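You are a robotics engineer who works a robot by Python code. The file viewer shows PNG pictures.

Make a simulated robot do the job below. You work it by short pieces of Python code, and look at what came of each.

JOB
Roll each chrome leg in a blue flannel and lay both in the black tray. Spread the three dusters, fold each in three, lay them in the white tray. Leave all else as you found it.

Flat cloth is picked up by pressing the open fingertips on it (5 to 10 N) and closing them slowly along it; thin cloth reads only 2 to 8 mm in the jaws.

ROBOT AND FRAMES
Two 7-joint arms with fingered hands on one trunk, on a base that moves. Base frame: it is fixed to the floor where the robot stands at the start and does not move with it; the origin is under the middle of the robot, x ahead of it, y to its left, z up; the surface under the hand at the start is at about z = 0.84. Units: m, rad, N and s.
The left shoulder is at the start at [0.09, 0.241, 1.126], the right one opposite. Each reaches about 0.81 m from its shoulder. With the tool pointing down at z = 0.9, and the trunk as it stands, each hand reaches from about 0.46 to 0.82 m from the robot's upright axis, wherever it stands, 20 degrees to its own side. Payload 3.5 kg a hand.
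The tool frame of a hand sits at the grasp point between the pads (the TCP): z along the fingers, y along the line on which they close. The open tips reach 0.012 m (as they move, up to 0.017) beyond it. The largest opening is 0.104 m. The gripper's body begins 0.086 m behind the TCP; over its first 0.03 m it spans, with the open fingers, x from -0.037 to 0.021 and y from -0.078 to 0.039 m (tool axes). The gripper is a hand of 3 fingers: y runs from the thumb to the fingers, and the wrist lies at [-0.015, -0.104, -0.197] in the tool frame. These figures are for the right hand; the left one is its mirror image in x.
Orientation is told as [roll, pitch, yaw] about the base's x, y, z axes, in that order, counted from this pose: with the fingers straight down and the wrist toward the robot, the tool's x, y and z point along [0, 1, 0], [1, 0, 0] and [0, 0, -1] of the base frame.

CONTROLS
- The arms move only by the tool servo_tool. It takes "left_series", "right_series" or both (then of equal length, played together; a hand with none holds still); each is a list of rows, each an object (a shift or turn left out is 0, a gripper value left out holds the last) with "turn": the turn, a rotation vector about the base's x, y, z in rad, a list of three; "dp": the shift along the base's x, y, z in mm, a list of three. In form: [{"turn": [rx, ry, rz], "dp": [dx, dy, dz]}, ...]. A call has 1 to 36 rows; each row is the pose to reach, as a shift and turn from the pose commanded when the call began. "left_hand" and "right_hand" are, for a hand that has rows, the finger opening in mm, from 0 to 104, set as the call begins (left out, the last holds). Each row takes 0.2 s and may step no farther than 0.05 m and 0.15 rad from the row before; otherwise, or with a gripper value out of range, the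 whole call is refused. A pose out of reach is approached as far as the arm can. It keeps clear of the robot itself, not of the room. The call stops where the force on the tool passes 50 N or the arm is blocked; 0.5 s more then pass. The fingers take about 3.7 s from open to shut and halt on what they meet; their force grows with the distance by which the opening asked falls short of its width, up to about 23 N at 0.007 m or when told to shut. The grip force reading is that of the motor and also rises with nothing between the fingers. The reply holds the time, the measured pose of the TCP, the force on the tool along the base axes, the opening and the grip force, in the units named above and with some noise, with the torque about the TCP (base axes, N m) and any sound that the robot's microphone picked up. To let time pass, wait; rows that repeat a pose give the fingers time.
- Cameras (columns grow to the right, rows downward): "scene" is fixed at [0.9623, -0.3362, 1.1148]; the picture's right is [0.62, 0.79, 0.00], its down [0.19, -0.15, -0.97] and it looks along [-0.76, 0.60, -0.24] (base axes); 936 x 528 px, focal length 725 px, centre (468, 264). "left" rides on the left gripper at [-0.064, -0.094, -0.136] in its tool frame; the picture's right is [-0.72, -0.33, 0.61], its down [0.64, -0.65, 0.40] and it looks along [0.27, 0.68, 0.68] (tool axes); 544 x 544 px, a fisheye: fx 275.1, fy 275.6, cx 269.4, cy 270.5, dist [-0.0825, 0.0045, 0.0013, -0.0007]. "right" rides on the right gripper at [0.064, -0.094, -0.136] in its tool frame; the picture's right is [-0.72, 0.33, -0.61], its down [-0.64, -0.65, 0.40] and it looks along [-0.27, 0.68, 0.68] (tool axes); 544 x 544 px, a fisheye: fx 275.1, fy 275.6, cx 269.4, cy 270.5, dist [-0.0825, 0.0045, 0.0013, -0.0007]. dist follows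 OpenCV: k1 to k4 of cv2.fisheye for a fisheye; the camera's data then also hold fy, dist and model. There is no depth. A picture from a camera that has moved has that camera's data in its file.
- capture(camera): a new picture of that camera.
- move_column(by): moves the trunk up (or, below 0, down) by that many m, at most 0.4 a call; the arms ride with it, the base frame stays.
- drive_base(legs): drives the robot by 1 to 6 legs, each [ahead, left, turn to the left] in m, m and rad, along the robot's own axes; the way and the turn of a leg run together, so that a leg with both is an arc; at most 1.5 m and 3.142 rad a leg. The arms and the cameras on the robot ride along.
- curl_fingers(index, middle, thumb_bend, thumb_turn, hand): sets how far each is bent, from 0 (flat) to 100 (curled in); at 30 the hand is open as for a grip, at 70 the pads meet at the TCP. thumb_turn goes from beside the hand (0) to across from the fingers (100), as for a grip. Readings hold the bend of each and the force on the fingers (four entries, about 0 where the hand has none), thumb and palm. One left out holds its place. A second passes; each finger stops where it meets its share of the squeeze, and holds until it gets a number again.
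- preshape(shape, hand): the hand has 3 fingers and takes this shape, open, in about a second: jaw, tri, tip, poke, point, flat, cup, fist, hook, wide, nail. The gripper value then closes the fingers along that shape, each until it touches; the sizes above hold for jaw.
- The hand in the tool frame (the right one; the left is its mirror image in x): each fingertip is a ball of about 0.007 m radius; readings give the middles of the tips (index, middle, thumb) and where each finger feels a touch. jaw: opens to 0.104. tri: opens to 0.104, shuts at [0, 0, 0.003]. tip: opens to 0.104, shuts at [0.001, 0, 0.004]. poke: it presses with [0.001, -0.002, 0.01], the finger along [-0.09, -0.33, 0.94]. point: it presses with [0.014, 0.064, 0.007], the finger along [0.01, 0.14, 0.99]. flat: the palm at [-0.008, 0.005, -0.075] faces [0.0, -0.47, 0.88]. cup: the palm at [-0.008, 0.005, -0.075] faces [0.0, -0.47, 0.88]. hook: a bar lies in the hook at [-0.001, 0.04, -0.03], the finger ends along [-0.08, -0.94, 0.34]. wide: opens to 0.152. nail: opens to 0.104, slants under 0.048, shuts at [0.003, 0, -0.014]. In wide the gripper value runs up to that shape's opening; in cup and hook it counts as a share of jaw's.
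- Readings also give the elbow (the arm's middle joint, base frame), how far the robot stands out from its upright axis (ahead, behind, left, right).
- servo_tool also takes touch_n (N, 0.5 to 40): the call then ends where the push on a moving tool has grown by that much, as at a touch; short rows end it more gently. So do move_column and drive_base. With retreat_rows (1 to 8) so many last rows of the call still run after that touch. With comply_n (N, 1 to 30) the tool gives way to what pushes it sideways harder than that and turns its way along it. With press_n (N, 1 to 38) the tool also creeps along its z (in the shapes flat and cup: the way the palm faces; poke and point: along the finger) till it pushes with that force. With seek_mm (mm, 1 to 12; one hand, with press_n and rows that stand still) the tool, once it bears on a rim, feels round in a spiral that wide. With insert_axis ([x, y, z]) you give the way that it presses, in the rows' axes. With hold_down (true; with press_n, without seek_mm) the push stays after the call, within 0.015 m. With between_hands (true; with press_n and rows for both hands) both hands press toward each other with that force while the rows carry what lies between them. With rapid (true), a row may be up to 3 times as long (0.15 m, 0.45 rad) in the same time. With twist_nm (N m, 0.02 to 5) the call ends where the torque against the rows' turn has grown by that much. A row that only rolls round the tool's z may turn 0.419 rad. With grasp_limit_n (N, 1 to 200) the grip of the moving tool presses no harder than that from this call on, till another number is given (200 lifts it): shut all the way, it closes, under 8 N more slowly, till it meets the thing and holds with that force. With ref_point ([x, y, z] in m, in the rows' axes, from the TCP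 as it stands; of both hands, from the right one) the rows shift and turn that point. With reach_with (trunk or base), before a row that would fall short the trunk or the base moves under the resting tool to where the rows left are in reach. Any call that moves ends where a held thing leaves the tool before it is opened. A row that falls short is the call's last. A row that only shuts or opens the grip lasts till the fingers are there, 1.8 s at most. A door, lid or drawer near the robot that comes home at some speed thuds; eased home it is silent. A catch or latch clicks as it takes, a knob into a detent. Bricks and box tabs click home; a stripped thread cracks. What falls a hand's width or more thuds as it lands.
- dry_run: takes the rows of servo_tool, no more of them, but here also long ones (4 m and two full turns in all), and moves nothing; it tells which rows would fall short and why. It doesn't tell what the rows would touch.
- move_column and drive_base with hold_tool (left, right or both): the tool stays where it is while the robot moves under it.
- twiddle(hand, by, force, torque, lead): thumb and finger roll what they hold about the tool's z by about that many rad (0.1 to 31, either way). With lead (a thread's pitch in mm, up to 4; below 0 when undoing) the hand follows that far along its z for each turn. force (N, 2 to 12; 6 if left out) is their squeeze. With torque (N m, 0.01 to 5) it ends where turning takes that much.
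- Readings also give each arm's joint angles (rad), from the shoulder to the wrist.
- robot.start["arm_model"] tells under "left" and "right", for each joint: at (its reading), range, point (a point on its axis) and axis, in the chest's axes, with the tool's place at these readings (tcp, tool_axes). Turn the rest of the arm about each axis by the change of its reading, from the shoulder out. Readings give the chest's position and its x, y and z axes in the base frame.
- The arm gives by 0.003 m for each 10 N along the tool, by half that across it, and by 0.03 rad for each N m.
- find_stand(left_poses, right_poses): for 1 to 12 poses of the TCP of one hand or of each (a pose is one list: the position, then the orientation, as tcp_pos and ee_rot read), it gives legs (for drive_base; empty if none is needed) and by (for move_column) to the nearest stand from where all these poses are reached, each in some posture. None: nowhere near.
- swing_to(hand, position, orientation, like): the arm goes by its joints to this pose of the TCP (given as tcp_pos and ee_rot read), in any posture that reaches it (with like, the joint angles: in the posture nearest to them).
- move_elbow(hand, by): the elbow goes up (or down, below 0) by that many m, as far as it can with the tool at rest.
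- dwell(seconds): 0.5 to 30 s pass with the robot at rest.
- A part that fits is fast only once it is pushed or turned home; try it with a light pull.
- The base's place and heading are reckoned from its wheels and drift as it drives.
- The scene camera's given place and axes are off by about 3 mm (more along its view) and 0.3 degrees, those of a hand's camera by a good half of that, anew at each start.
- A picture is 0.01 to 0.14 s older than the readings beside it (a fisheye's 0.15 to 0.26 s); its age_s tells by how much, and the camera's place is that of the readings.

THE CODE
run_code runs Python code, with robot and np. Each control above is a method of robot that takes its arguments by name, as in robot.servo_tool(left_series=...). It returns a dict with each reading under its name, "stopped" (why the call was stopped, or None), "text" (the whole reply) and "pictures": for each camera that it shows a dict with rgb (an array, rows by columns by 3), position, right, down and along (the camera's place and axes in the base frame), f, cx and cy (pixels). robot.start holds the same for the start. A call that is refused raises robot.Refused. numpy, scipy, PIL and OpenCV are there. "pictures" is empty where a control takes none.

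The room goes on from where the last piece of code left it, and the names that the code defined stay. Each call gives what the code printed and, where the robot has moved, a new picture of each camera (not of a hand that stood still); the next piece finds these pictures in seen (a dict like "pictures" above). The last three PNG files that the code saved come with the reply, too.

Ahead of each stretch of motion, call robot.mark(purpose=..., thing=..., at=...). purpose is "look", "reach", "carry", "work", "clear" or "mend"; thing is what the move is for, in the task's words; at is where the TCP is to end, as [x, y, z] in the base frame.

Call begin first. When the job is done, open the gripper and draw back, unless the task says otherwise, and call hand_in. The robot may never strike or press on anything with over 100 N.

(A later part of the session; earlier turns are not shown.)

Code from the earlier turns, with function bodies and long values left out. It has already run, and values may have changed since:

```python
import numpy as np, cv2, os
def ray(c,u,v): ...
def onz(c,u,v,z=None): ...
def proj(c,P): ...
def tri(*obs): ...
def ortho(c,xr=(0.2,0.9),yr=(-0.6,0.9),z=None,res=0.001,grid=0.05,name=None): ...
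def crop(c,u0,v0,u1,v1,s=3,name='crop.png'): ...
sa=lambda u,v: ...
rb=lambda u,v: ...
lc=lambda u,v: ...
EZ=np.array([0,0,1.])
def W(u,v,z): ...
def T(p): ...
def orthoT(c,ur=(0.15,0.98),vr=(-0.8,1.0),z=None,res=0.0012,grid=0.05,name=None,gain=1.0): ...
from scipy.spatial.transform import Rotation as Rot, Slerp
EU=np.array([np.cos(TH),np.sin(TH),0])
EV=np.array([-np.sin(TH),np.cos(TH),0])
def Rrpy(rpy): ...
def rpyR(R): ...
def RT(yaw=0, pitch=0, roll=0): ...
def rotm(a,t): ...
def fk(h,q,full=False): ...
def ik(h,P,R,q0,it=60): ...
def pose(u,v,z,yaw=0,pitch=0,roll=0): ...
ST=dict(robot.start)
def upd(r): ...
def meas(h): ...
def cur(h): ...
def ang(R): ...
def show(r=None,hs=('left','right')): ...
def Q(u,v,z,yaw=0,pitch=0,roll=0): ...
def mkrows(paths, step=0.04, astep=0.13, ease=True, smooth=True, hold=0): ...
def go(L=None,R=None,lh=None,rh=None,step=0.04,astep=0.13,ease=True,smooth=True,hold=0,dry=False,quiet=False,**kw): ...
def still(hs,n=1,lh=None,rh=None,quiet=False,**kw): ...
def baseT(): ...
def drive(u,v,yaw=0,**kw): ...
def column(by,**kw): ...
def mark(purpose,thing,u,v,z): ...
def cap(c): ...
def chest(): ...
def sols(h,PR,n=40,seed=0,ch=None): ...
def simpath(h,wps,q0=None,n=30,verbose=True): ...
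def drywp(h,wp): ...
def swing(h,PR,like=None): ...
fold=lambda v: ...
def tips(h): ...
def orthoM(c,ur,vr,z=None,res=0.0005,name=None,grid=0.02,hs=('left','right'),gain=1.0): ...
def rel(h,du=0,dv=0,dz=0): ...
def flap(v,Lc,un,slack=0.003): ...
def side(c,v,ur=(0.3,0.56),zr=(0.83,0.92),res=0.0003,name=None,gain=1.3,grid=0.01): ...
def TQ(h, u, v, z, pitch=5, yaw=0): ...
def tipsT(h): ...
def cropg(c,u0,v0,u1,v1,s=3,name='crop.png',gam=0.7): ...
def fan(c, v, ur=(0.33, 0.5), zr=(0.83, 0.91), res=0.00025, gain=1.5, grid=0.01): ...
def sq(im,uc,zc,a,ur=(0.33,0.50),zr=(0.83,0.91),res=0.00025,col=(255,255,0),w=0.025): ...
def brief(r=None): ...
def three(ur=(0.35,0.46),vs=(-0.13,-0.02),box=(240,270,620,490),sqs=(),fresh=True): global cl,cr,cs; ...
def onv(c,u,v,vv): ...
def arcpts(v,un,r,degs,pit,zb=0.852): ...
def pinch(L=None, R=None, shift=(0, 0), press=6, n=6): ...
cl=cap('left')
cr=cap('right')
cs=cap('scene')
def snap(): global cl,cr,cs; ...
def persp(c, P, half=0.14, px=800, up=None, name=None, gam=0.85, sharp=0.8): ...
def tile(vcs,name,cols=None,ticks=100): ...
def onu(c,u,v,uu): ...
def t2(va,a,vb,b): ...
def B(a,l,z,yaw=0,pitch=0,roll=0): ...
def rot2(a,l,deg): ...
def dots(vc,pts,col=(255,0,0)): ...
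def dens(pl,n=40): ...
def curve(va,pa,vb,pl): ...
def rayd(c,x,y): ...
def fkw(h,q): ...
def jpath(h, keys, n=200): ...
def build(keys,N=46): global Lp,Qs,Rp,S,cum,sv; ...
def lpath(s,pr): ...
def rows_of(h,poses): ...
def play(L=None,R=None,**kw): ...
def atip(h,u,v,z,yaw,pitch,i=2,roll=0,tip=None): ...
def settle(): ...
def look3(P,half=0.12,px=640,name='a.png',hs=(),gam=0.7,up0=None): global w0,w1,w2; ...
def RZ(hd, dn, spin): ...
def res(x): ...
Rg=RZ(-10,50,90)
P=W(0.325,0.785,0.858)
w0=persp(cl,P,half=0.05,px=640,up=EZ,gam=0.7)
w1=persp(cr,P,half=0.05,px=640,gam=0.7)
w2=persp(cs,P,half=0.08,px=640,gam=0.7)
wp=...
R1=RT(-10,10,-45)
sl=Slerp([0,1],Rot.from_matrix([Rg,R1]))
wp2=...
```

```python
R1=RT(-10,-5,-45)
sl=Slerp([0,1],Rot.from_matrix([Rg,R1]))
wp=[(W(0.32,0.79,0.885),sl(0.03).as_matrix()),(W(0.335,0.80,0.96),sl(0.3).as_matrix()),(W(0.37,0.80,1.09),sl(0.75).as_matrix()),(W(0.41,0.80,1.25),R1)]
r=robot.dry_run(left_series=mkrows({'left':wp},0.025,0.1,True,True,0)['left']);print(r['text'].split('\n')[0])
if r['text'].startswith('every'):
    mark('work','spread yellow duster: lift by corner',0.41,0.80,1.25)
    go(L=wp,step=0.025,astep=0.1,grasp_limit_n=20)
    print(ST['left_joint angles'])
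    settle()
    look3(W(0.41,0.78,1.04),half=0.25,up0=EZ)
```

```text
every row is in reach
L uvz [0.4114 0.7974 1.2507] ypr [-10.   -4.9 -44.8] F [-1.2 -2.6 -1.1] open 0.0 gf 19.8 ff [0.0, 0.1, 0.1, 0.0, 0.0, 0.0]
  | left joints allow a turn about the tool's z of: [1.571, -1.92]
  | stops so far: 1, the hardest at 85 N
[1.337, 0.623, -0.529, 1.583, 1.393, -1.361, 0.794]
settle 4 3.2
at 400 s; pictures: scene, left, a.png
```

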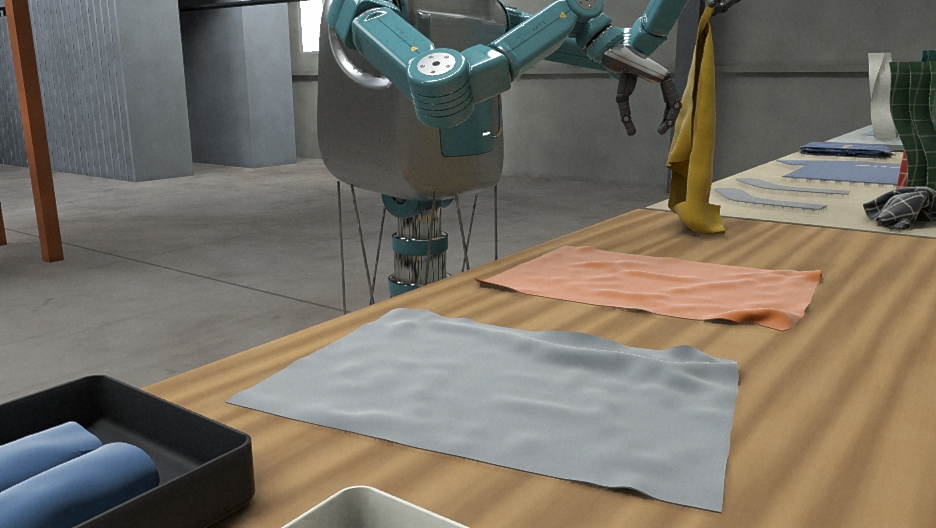

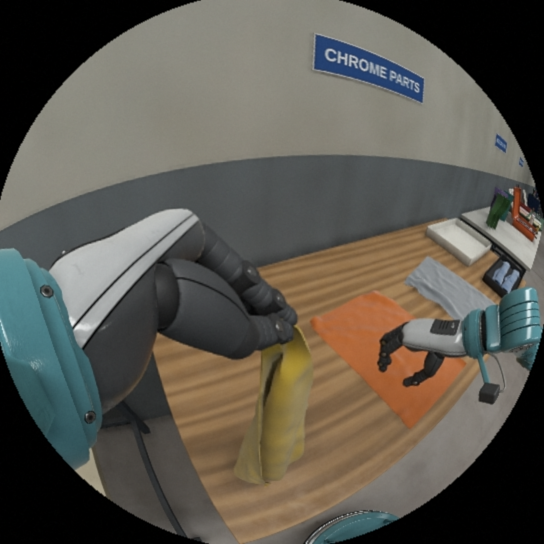

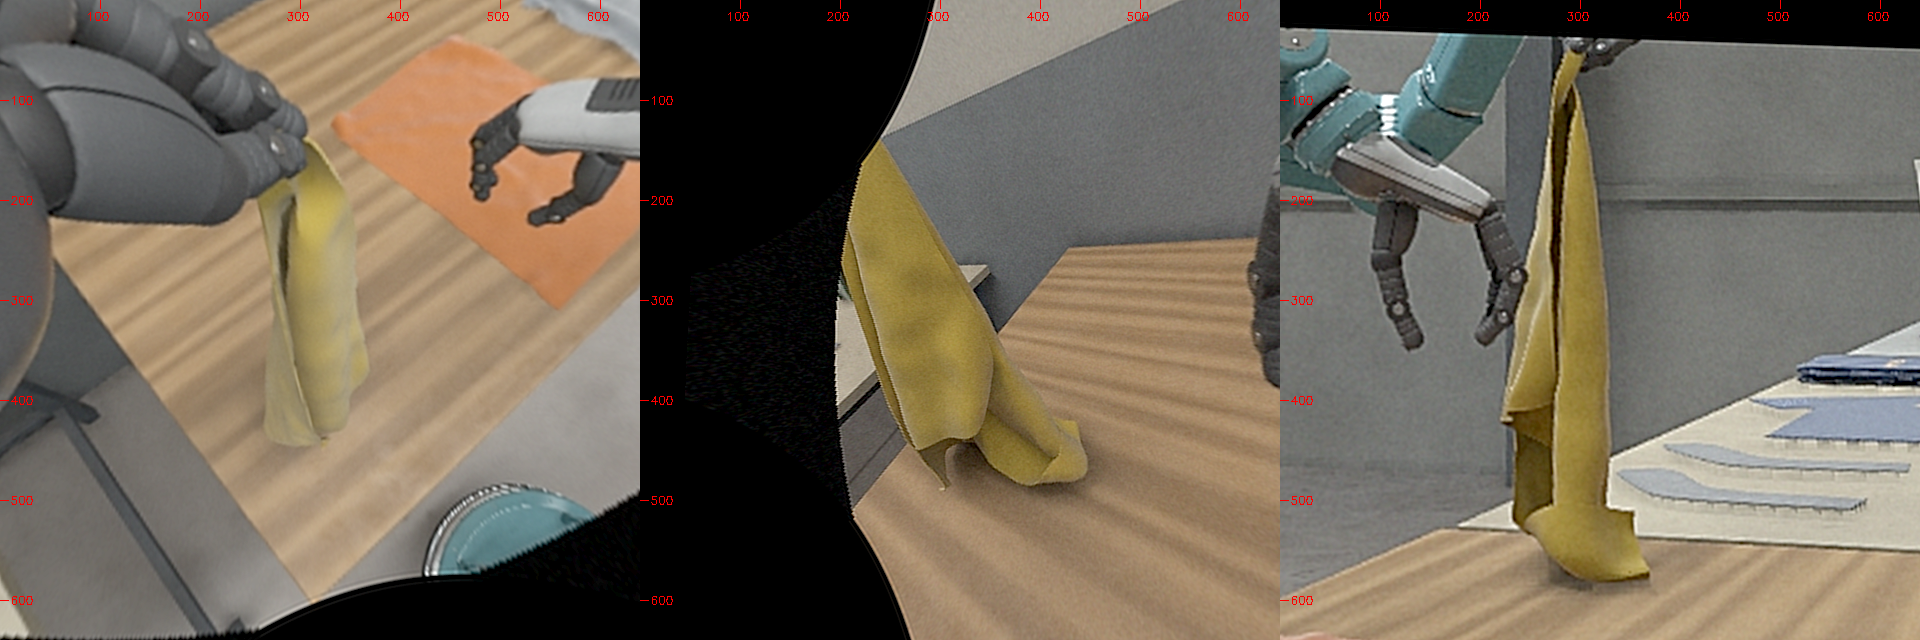

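```python
P=W(0.38,0.77,0.97)
w0=persp(cl,P,half=0.12,px=640,up=EU,gam=0.7);w1=persp(cr,P,half=0.12,px=640,up=EZ,gam=0.7);w2=persp(cs,P,half=0.12,px=640,gam=0.6)
tile([w0,w1,w2],'a.png')
P=W(0.40,0.79,1.17)
x0=persp(cl,P,half=0.07,px=640,up=EU,gam=0.7);x2=persp(cs,P,half=0.12,px=640,gam=0.6)
tile([x0,x2],'b.png')
print(T(cl['position']),T(cr['position']))
```

```text
[0.316  0.8663 1.3834] [0.2575 0.6181 1.1664]
at 400 s; pictures: a.png, b.png
```

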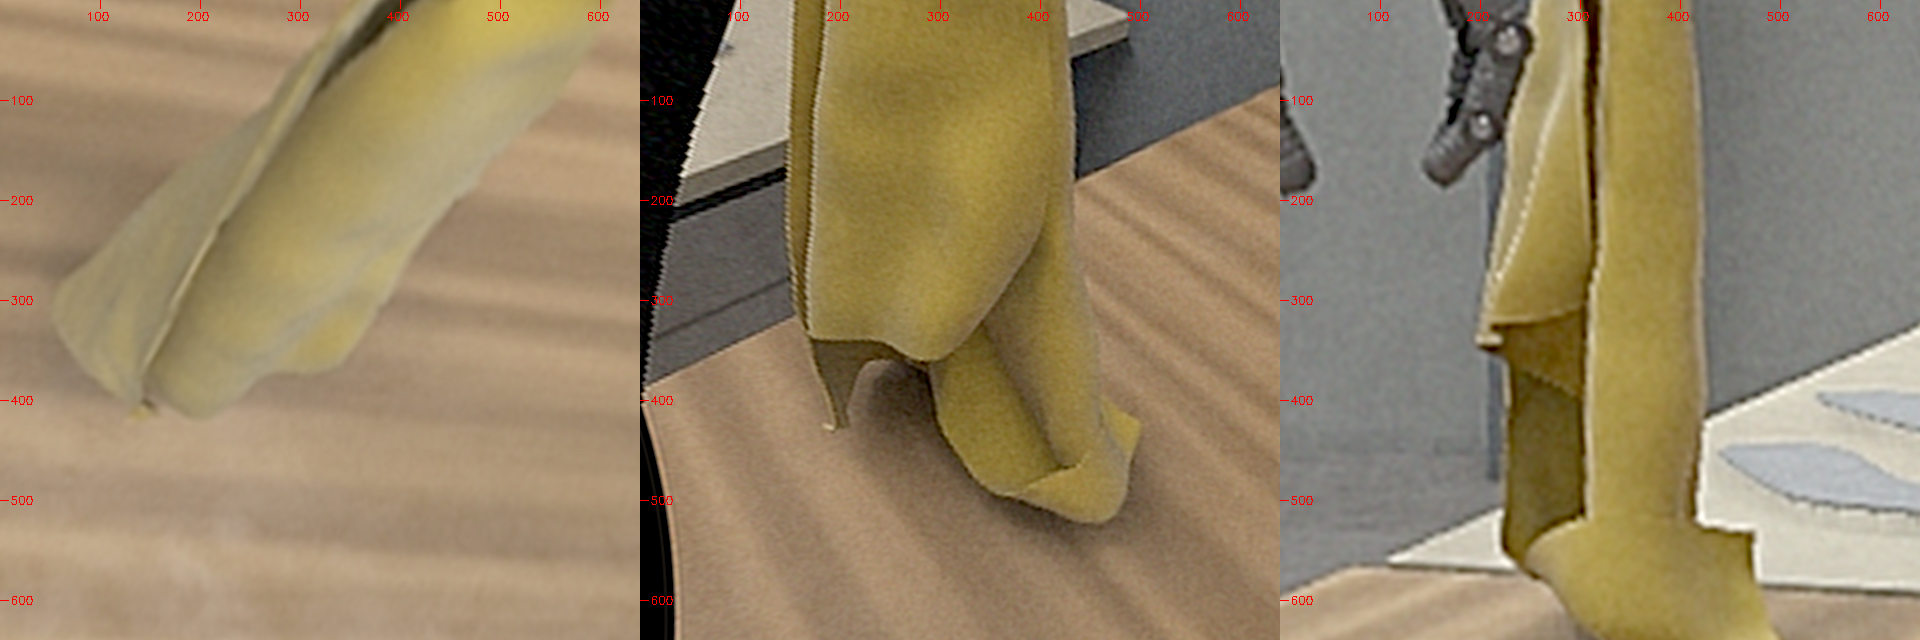

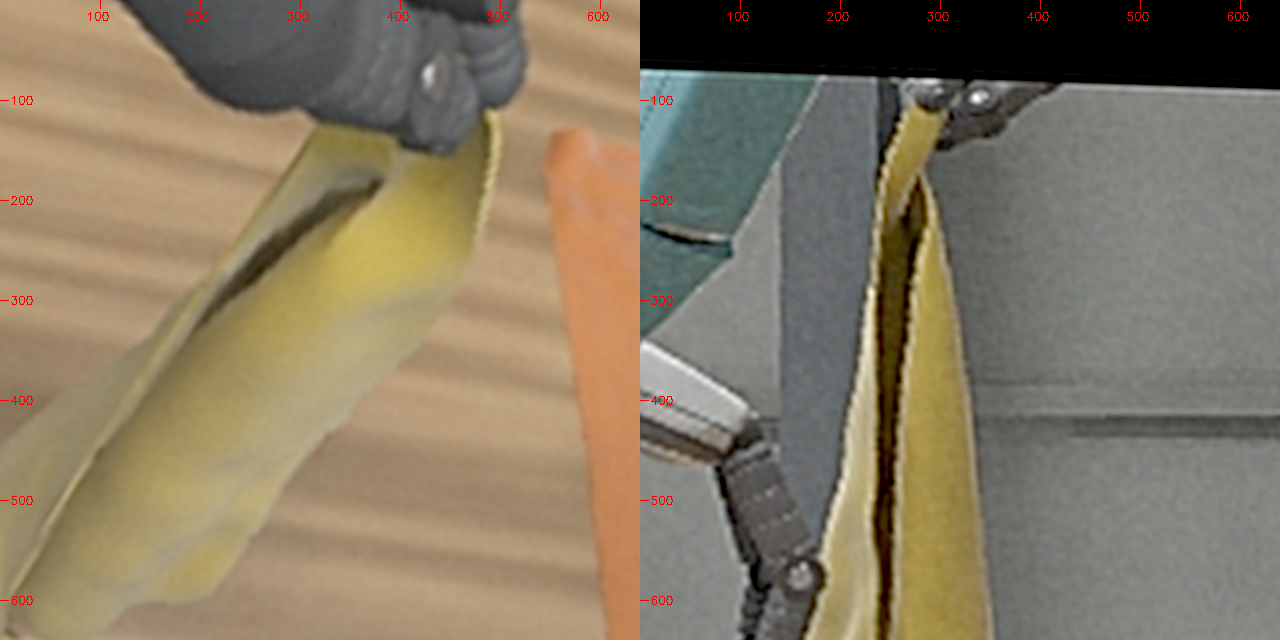

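```python
curve(w1,[(168,338),(210,340),(250,343),(290,358),(320,345),(345,320),(375,275),(405,225),(405,150),(405,50)],w2,[(198,345),(205,325),(213,323),(260,320),(305,308),(305,200),(300,50)])
print()
curve(w2,[(198,345),(213,323),(260,320),(303,308),(303,200),(300,50),(215,285),(250,170),(283,70)],w1,[(168,338),(210,340),(250,343),(290,358),(320,345),(345,320),(375,275),(405,225),(405,150),(405,50),(405,0)])
P=W(0.39,0.76,1.0)
x1=persp(cr,P,half=0.08,px=900,up=EZ,gam=0.7,sharp=1.2);x2=persp(cs,P,half=0.08,px=900,gam=0.6,sharp=1.2)
tile([x1,x2],'b.png')
```

```text
(168, 338) [230. 322.] [0.3329 0.8026 0.9647] 0.0
(210, 340) [246. 321.] [0.3437 0.79   0.9667] 0.0001
(250, 343) [260. 320.] [0.3535 0.7781 0.9684] 0.0
(290, 358) [261. 320.] [0.3595 0.7616 0.9703] 0.0
(320, 345) [284. 314.] [0.37   0.7576 0.9733] 0.0001
(345, 320) [305. 291.] [0.3791 0.755  0.9822] 0.0003
(375, 275) [305. 222.] [0.3823 0.7448 1.0087] 0.0001
(405, 225) [304. 158.] [0.3846 0.7362 1.0329] 0.0001
(405, 150) [301.  88.] [0.3832 0.7377 1.058 ] 0.0
(405, 50) [300.  50.] [0.3839 0.7429 1.0773] 0.012

(198, 345) [168. 338.] [0.3272 0.8001 0.9603] 0.0152
(213, 323) [168. 338.] [0.3296 0.7989 0.9661] 0.0055
(260, 320) [250. 343.] [0.3535 0.7781 0.9684] 0.0
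(303, 308) [334. 331.] [0.3771 0.7583 0.9755] 0.0001
(303, 200) [384. 260.] [0.3826 0.7416 1.0171] 0.0001
(300, 50) [405. 101.] [0.3825 0.7386 1.0721] 0.0002
(215, 285) [199. 339.] [0.3347 0.7802 0.981 ] 0.0
(250, 170) [374. 276.] [0.3664 0.7289 1.0284] 0.0002
(283, 70) [405. 142.] [0.3778 0.7328 1.0648] 0.0
at 400 s; pictures: b.png
```

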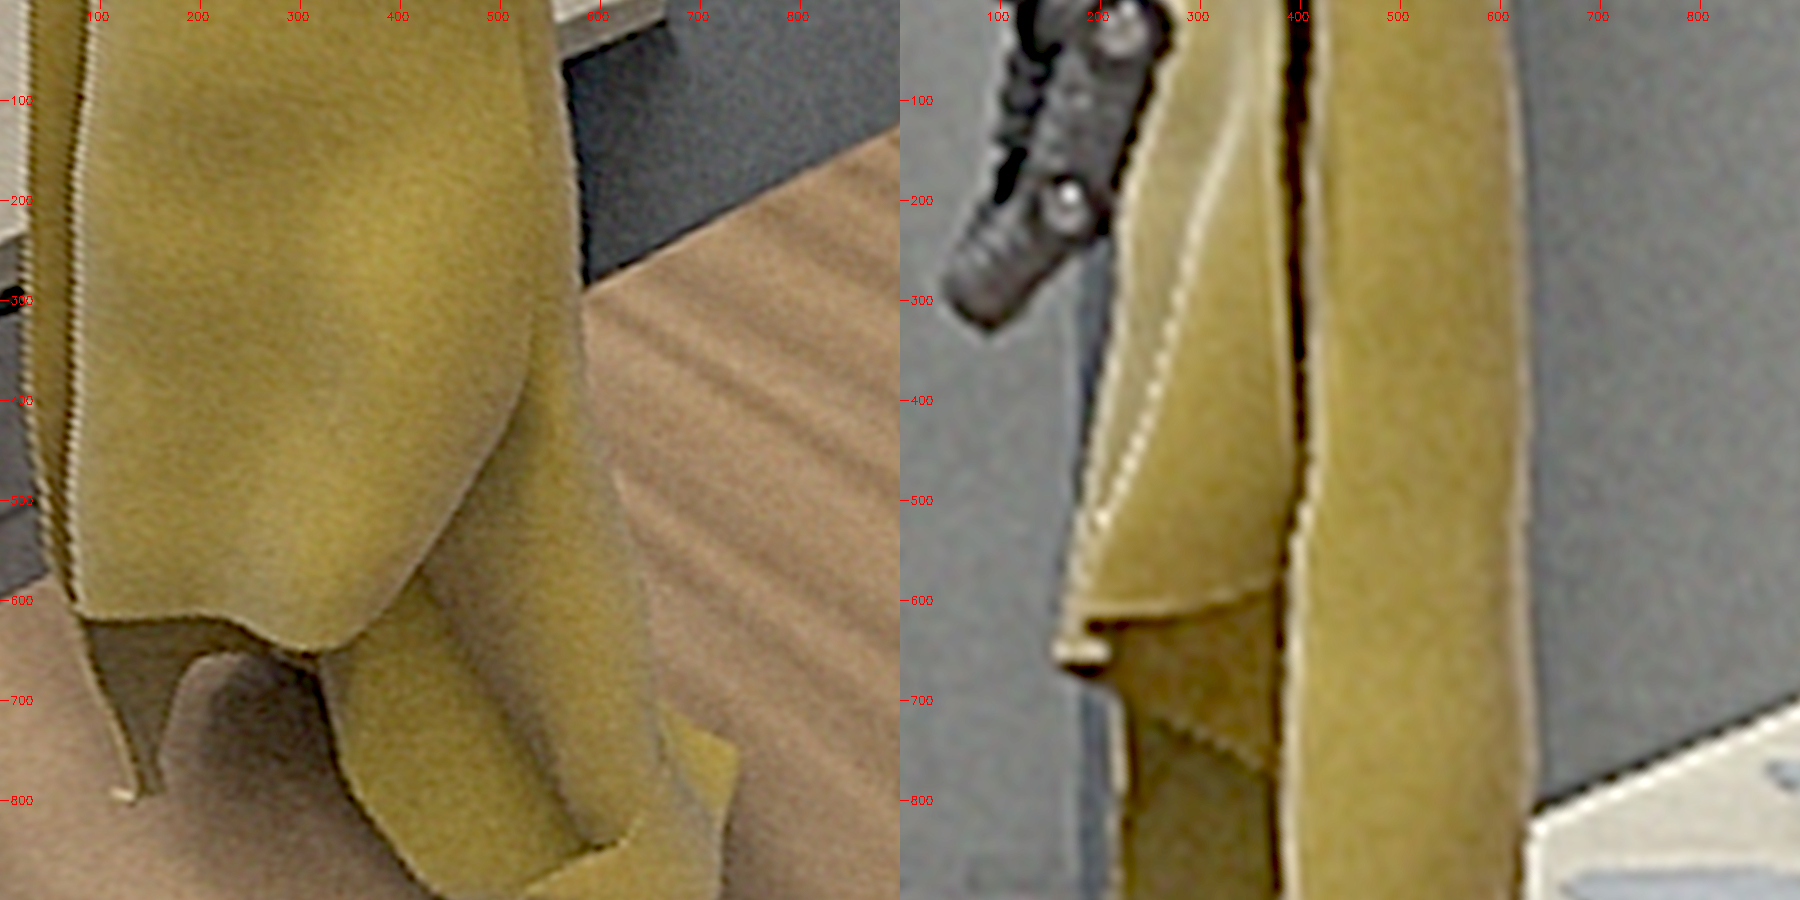

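```python
Lp=Q(0.345,0.795,1.225,-30,0,-55)
Rp=Q(0.335,0.615,0.995,10,-10,45)
print(drywp('left',[Lp]),drywp('right',[Rp]));simpath('right',[Rp]);simpath('left',[Lp])
mark('reach','yellow duster second corner',0.335,0.615,0.995)
go(L=[Lp],R=[Rp],rh=36,step=0.012,astep=0.09)
settle()
P=W(0.33,0.76,0.96)
w0=persp(cl,P,half=0.12,px=640,up=EU,gam=0.7);w1=persp(cr,P,half=0.12,px=640,up=EZ,gam=0.7);w2=persp(cs,P,half=0.12,px=640,gam=0.6)
tile([w0,w1,w2],'a.png')
```

```text
every row is in reach every row is in reach
[0.335 0.615 0.995] [ 0.6   0.59 -0.64  1.97  0.88 -0.85  0.82] elbow [0.0377 0.269  1.0188] err 0.0002
[0.345 0.795 1.225] [ 1.2   0.62 -0.42  1.53  1.76 -1.48  0.57] elbow [0.1382 1.0666 1.1453] err 0.0
L uvz [0.3467 0.7924 1.2254] ypr [-30.    0.2 -55. ] F [-1.9 -1.3  0.5] open 0.0 gf 20.2 ff [0.1, 0.0, 0.0, 0.0, 0.0, 0.1]
R uvz [0.3353 0.6146 0.9952] ypr [10.  -9.9 44.7] F [ 1.5 -1.8 -2.1] open 0.034 gf 0.0 ff [0.0, 0.0, 0.0, 0.1, 0.0, 0.0]
  | left joints allow a turn about the tool's z of: [1.396, -1.92]
  | right joints allow a turn about the tool's z of: [2.443, -0.349]
  | stops so far: 1, the hardest at 85 N
settle 3 3.2
at 404 s; pictures: scene, right, left, a.png
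```

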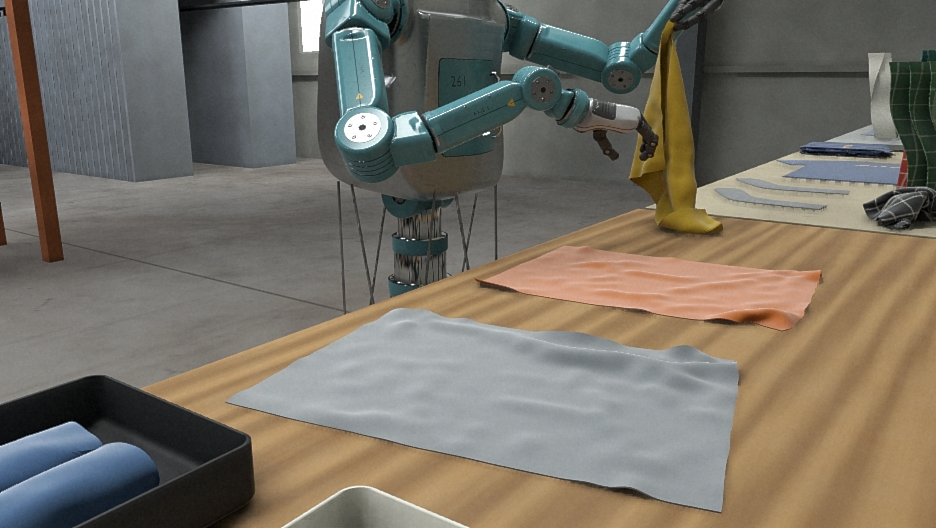

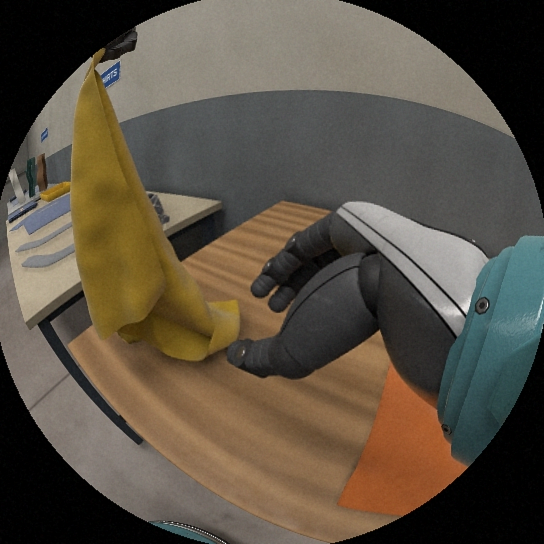

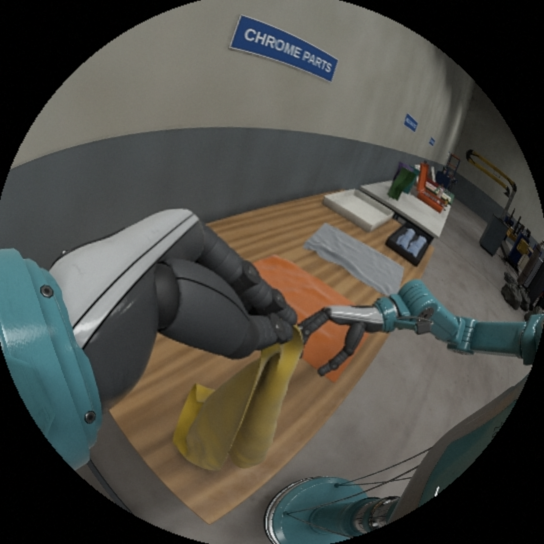

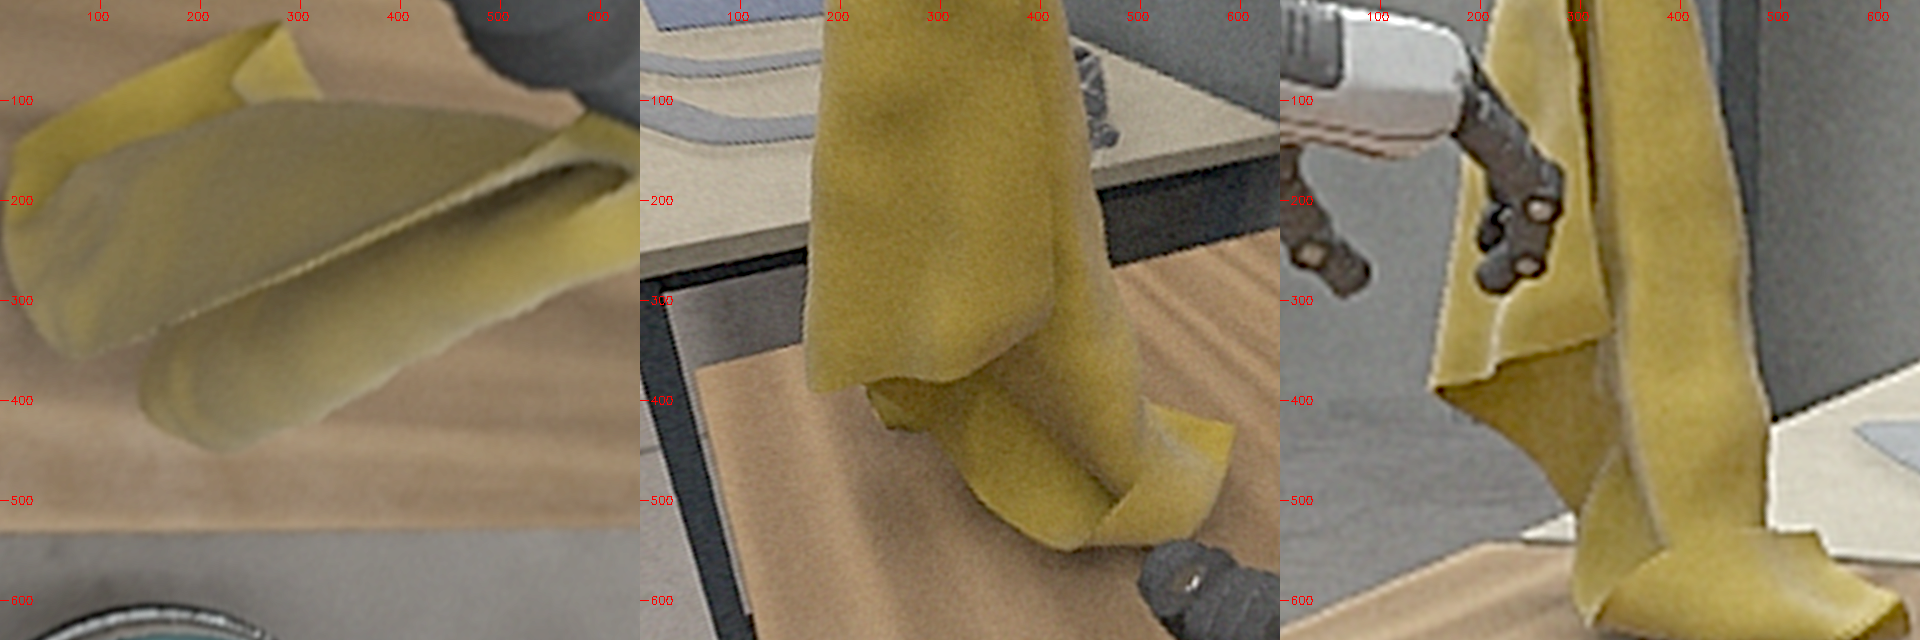

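```python
print('K2',t2(w1,(410,314),w2,(333,332)))
print('bottom');curve(w2,[(155,388),(210,372),(225,352),(280,343),(333,332)],w1,[(168,392),(230,380),(270,378),(310,382),(350,360),(410,314)])
print('edge');curve(w2,[(333,332),(322,280),(312,200),(303,100),(287,10)],w1,[(410,314),(414,280),(412,200),(405,120),(392,40),(385,0)])
P=W(0.34,0.75,0.965)
x1=persp(cr,P,half=0.07,px=900,up=EZ,gam=0.7,sharp=1.2);x2=persp(cs,P,half=0.07,px=900,gam=0.6,sharp=1.2)
tile([x1,x2],'b.png');print(T(cr['position']))
```

```text
K2 (array([0.3494, 0.7328, 0.965 ]), [0.0073, 0.0073])
bottom
(155, 388) [168. 392.] [0.2667 0.7655 0.9355] 0.0141
(210, 372) [193. 387.] [0.2817 0.7701 0.9373] 0.0001
(225, 352) [234. 380.] [0.2934 0.7558 0.947 ] 0.0
(280, 343) [327. 372.] [0.3222 0.7377 0.9533] 0.0001
(333, 332) [372. 343.] [0.3418 0.7412 0.9578] 0.0003
edge
(333, 332) [410. 314.] [0.3494 0.7328 0.965 ] 0.0146
(322, 280) [410. 314.] [0.3448 0.7226 0.9796] 0.0016
(312, 200) [413. 245.] [0.3418 0.719  1.0084] 0.0002
(303, 100) [406. 130.] [0.3377 0.7207 1.0445] 0.0001
(287, 10) [386.   8.] [0.3308 0.7226 1.0769] 0.0
[0.2272 0.5456 1.1173]
at 404 s; pictures: b.png
```

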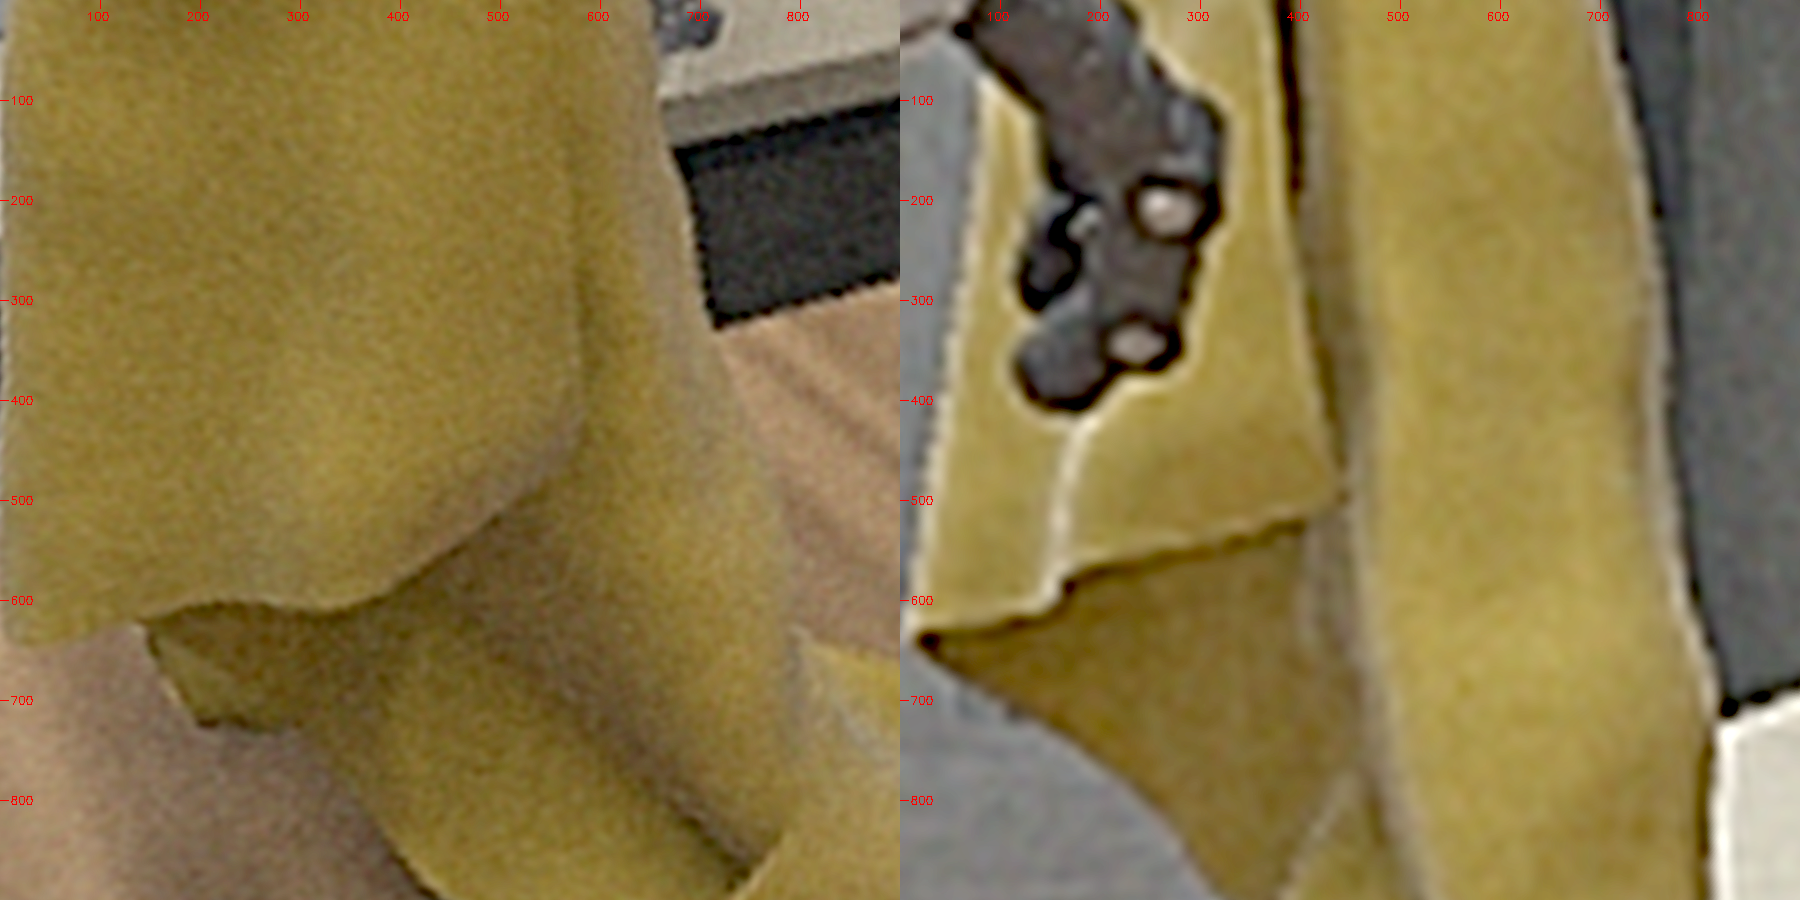

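```python
tp=tips('right');print(tipsT('right'),[proj(x2,t).round() for t in tp])
def shiftcam(vc,px,P):
    v=dict(vc);o=np.array(vc['position']);d=rayd(vc,*px);d=d/np.linalg.norm(d);e=(P-o)-((P-o)@d)*d
    v['position']=o+e;print('shift',T(e));return v
i=int(np.argmin(tp[:2,2]))
x2c=shiftcam(x2,(165,372),tp[i])
print([proj(x2c,t).round() for t in tp])
poly=[(10,645),(140,622),(230,602),(320,610),(380,595),(470,540),(540,490),(575,455),(582,400),(578,300),(565,150),(545,0)]
curve(x2c,[(20,640),(150,605),(170,578),(300,543),(380,520),(442,497),(425,400),(405,300),(388,150),(372,10)],x1,poly)
```

```text
[[0.3587 0.6257 1.0011]
 [0.362  0.6141 0.9888]
 [0.31   0.6121 0.9893]] [array([281., 287.]), array([274., 382.]), array([-73., 368.])]
shift [ 0.0143  0.0054 -0.0014]
[array([173., 277.]), array([165., 372.]), array([-180.,  358.])]
(20, 640) [ 10. 645.] [0.2733 0.7802 0.9287] 0.0036
(150, 605) [175. 614.] [0.299  0.7684 0.9355] 0.0001
(170, 578) [230. 602.] [0.3056 0.7602 0.9411] 0.0
(300, 543) [433. 563.] [0.3336 0.744  0.9495] 0.0
(380, 520) [504. 516.] [0.3467 0.7445 0.9535] 0.0001
(442, 497) [553. 477.] [0.3565 0.7456 0.9573] 0.0001
(425, 400) [580. 414.] [0.3562 0.7384 0.973 ] 0.0
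(405, 300) [579. 336.] [0.3539 0.736  0.9885] 0.0001
(388, 150) [569. 196.] [0.3511 0.736  1.0115] 0.0002
(372, 10) [551.  46.] [0.3481 0.7372 1.033 ] 0.0002
at 404 s; pictures: none, as the robot has not moved
```

```python
Lp=Q(0.335,0.735,1.222,-62,0,-55)
Rr=RZ(150,40,90);print(ang(Rr))
Rp=(W(0.375,0.605,0.995),Rr)
print(drywp('left',[Lp]),drywp('right',[Rp]));simpath('right',[Rp]);simpath('left',[Lp])
r=robot.dry_run(**{h+'_series':v for h,v in mkrows({'left':[Lp],'right':[Rp]},0.012,0.09,True,True,0).items()});print(r['text'].split('\n')[0])
```

```text
[60.  0. 50.]
every row is in reach every row is in reach
[0.375 0.605 0.995] [ 1.33  0.09 -0.76  0.37  1.77 -1.63 -0.6 ] elbow [0.1863 0.4117 1.1537] err 0.0001
[0.335 0.735 1.222] [ 1.45  0.27 -0.55  0.94  1.89 -1.83  0.09] elbow [0.1935 0.9659 1.1963] err 0.0001
every row is in reach
at 404 s; pictures: scene
```

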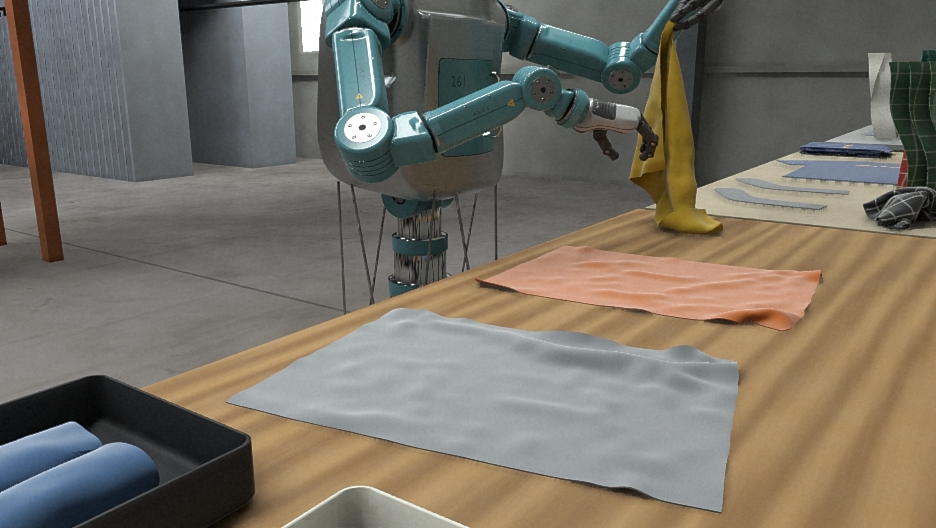

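```python
Lp=Q(0.325,0.735,1.222,-62,-5,-52)
Rr=RZ(135,45,90)
Rp=(W(0.345,0.60,0.995),Rr)
mark('reach','yellow duster second corner',0.345,0.60,0.995)
go(L=[Lp],R=[Rp],step=0.012,astep=0.08)
settle()
P=W(0.32,0.70,0.96)
w0=persp(cl,P,half=0.12,px=640,up=EU,gam=0.7);w1=persp(cr,P,half=0.12,px=640,up=EZ,gam=0.7);w2=persp(cs,P,half=0.12,px=640,gam=0.6)
tile([w0,w1,w2],'a.png');print(ST['right_joint angles'],tipsT('right'),[proj(w2,t).round() for t in tips('right')])
```

```text
L uvz [0.3264 0.7326 1.2225] ypr [-62.2  -5.  -51.9] F [-1.5  0.2 -0.6] open 0.0 gf 20.4 ff [0.0, 0.1, 0.0, 0.0, 0.0, 0.0]
R uvz [0.3452 0.5992 0.9949] ypr [45.   0.  44.8] F [ 0.4 -1.4 -0.7] open 0.034 gf 0.0 ff [0.1, 0.0, 0.0, 0.0, 0.1, 0.1]
  | left joints allow a turn about the tool's z of: [0.698, -1.92]
  | right joints allow a turn about the tool's z of: [2.269, -0.873]
  | stops so far: 1, the hardest at 85 N
settle 1 3.1
[0.99, 0.449, -0.733, 1.309, 1.67, -1.295, -0.035] [[0.3585 0.6221 0.9964]
 [0.3663 0.6131 0.984 ]
 [0.3255 0.5822 0.9934]] [array([343., 244.]), array([354., 282.]), array([212., 259.])]
at 408 s; pictures: scene, right, left, a.png
```

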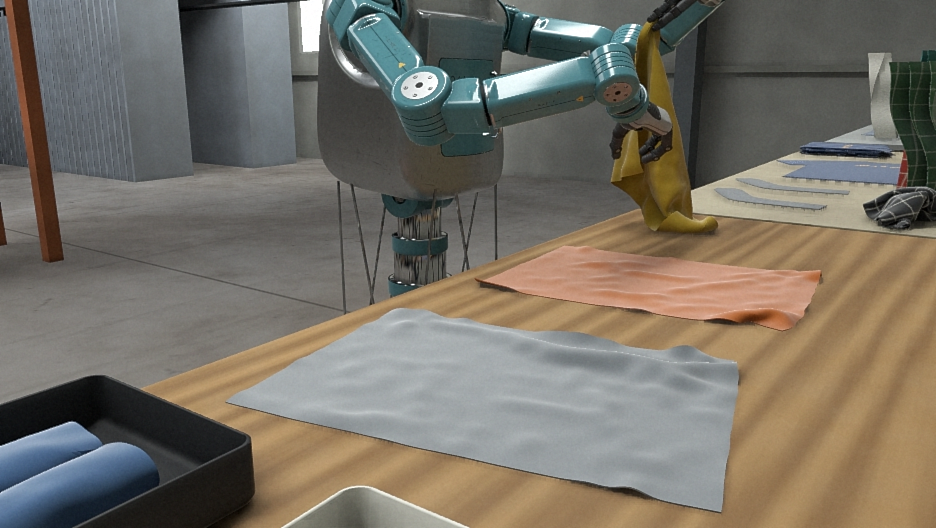

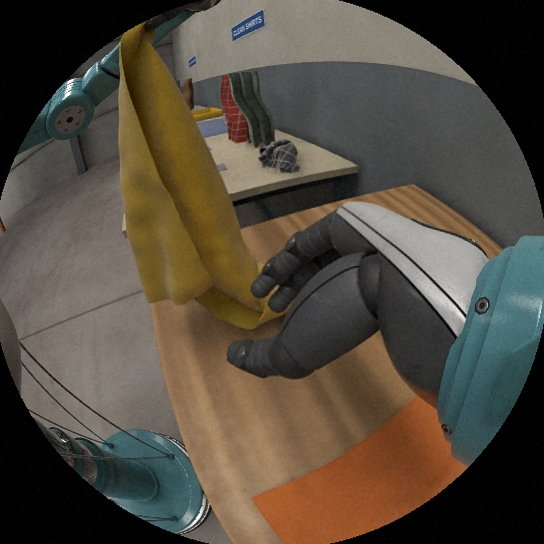

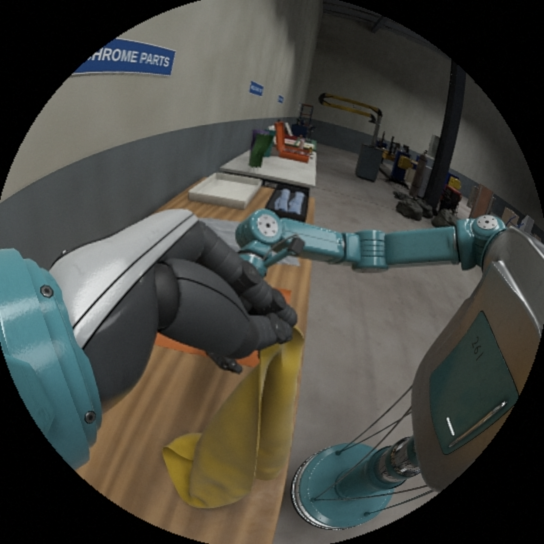

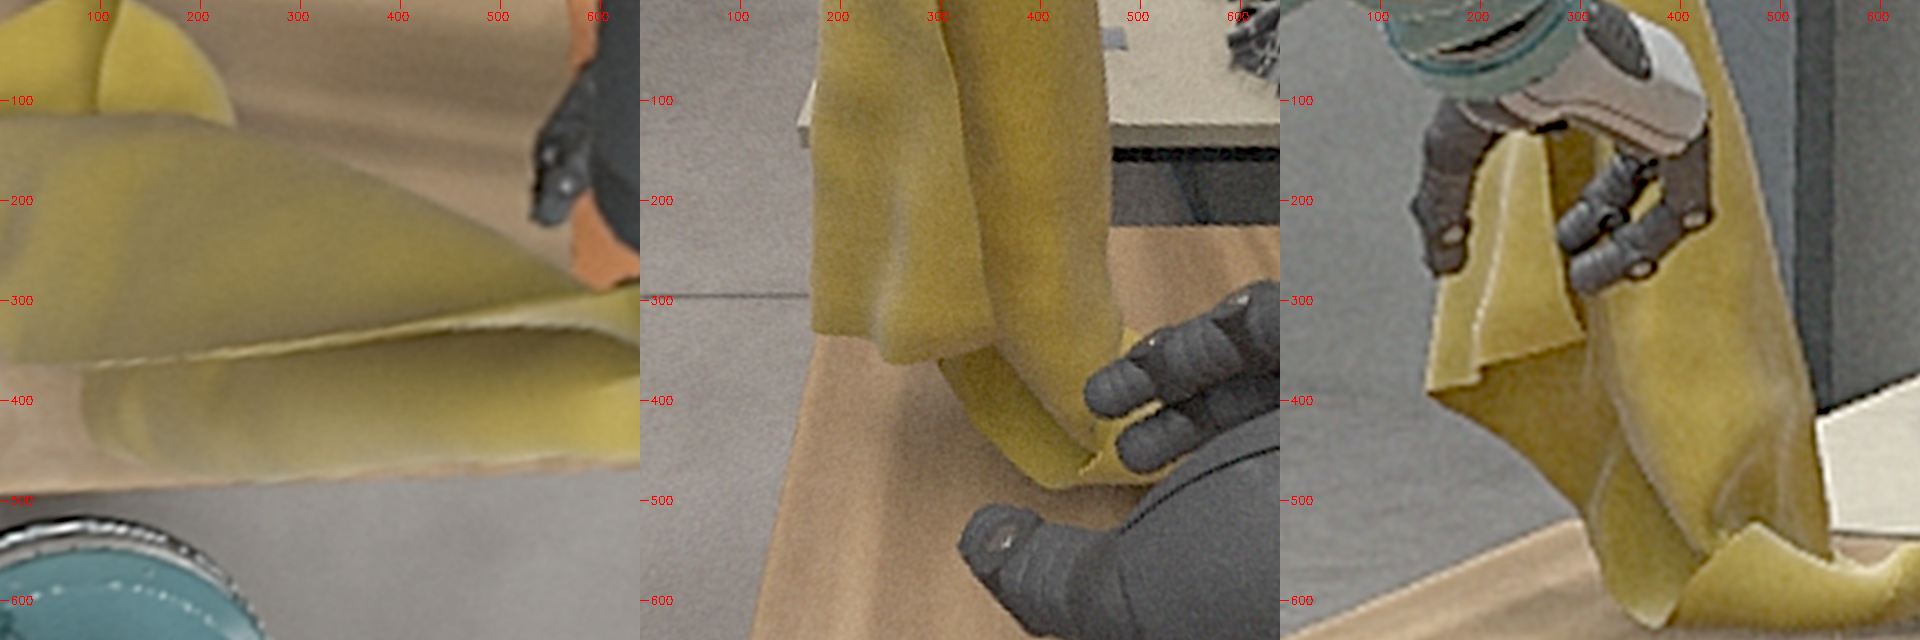

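```python
tp=tips('right')
w2c=shiftcam(w2,(308,275),tp[1]);print([proj(w2c,t).round() for t in tp],[proj(w1,t).round() for t in tp])
print('K2',t2(w1,(357,345),w2c,(306,337)))
poly=[(172,332),(232,340),(245,361),(280,363),(357,345),(348,280),(335,210),(320,130),(308,50),(290,0)]
curve(w2c,[(148,390),(198,380),(200,365),(250,350),(306,337),(290,300),(280,270),(272,220),(265,150)],w1,poly)
print('tube');curve(w1,[(300,362),(340,435),(410,485),(370,360),(400,400),(455,447)],w2c,[(345,450),(318,490),(310,550),(345,610),(380,625),(400,585),(420,545),(385,510),(350,440),(325,380)])
print(T(cr['position']))
```

```text
shift [ 0.0152  0.0056 -0.0026]
[array([297., 237.]), array([308., 275.]), array([165., 252.])] [array([478., 406.]), array([507., 463.]), array([363., 555.])]
K2 (array([0.3338, 0.6943, 0.9521]), [0.0001, 0.0001])
(148, 390) [172. 332.] [0.2541 0.7342 0.9242] 0.0038
(198, 380) [218. 338.] [0.2774 0.7245 0.9299] 0.0001
(200, 365) [226. 339.] [0.2818 0.716  0.9369] 0.0001
(250, 350) [300. 358.] [0.3119 0.6934 0.9465] 0.0003
(306, 337) [357. 343.] [0.3337 0.6951 0.9521] 0.0001
(290, 300) [356. 335.] [0.3319 0.6833 0.9671] 0.0001
(280, 270) [354. 322.] [0.3305 0.677  0.9787] 0.0001
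(272, 220) [348. 282.] [0.328  0.6751 0.9972] 0.0
(265, 150) [334. 206.] [0.3236 0.6793 1.0225] 0.0002
tube
(300, 362) [316. 504.] [0.3118 0.7622 0.8779] 0.0001
(340, 435) [350. 612.] [0.3323 0.7458 0.8388] 0.0001
(410, 485) [327. 477.] [0.3538 0.6643 0.905 ] 0.0
(370, 360) [420. 545.] [0.3497 0.7789 0.8614] 0.0011
(400, 400) [420. 545.] [0.3619 0.7433 0.8676] 0.0002
(455, 447) [325. 380.] [0.3616 0.6488 0.9442] 0.0056
[0.3131 0.4973 1.1354]
at 408 s; pictures: none, as the robot has not moved
```

```python
Rg2=RZ(148,45,100);print(Rg2.T@np.array([EU,EV,EZ]).T)
G=W(0.319,0.685,0.966)
print([np.round(T(G+Rg2@np.array(t)),3) for t in ST['right_fingertips']])
wp=[(G-0.05*Rg2[:,2]-0.005*EV,Rg2),(G,Rg2)]
print(drywp('right',wp))
mark('reach','yellow duster second corner',*T(G))
go(R=wp,step=0.012,astep=0.08)
settle()
P=G
w0=persp(cl,P,half=0.08,px=640,up=EU,gam=0.7);w1=persp(cr,P,half=0.07,px=640,up=EZ,gam=0.7);w2=persp(cs,P-0.016*EU,half=0.08,px=640,gam=0.6)
tile([w0,w1,w2],'a.png')
```

```text
[[-0.4985  0.5163  0.6964]
 [ 0.626   0.7701 -0.1228]
 [-0.5997  0.3747 -0.7071]]
[array([0.33 , 0.709, 0.964]), array([0.338, 0.7  , 0.952]), array([0.301, 0.666, 0.968])]
every row is in reach
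R uvz [0.3192 0.6841 0.9657] ypr [50.8  6.9 44.4] F [-0.1 -1.2  0.6] open 0.034 gf 0.1 ff [0.0, 0.0, 0.0, 0.1, 0.0, 0.1]
  | right joints allow a turn about the tool's z of: [1.92, -0.698]
  | stops so far: 1, the hardest at 85 N
settle 2 3.9
at 411 s; pictures: scene, right, a.png
```

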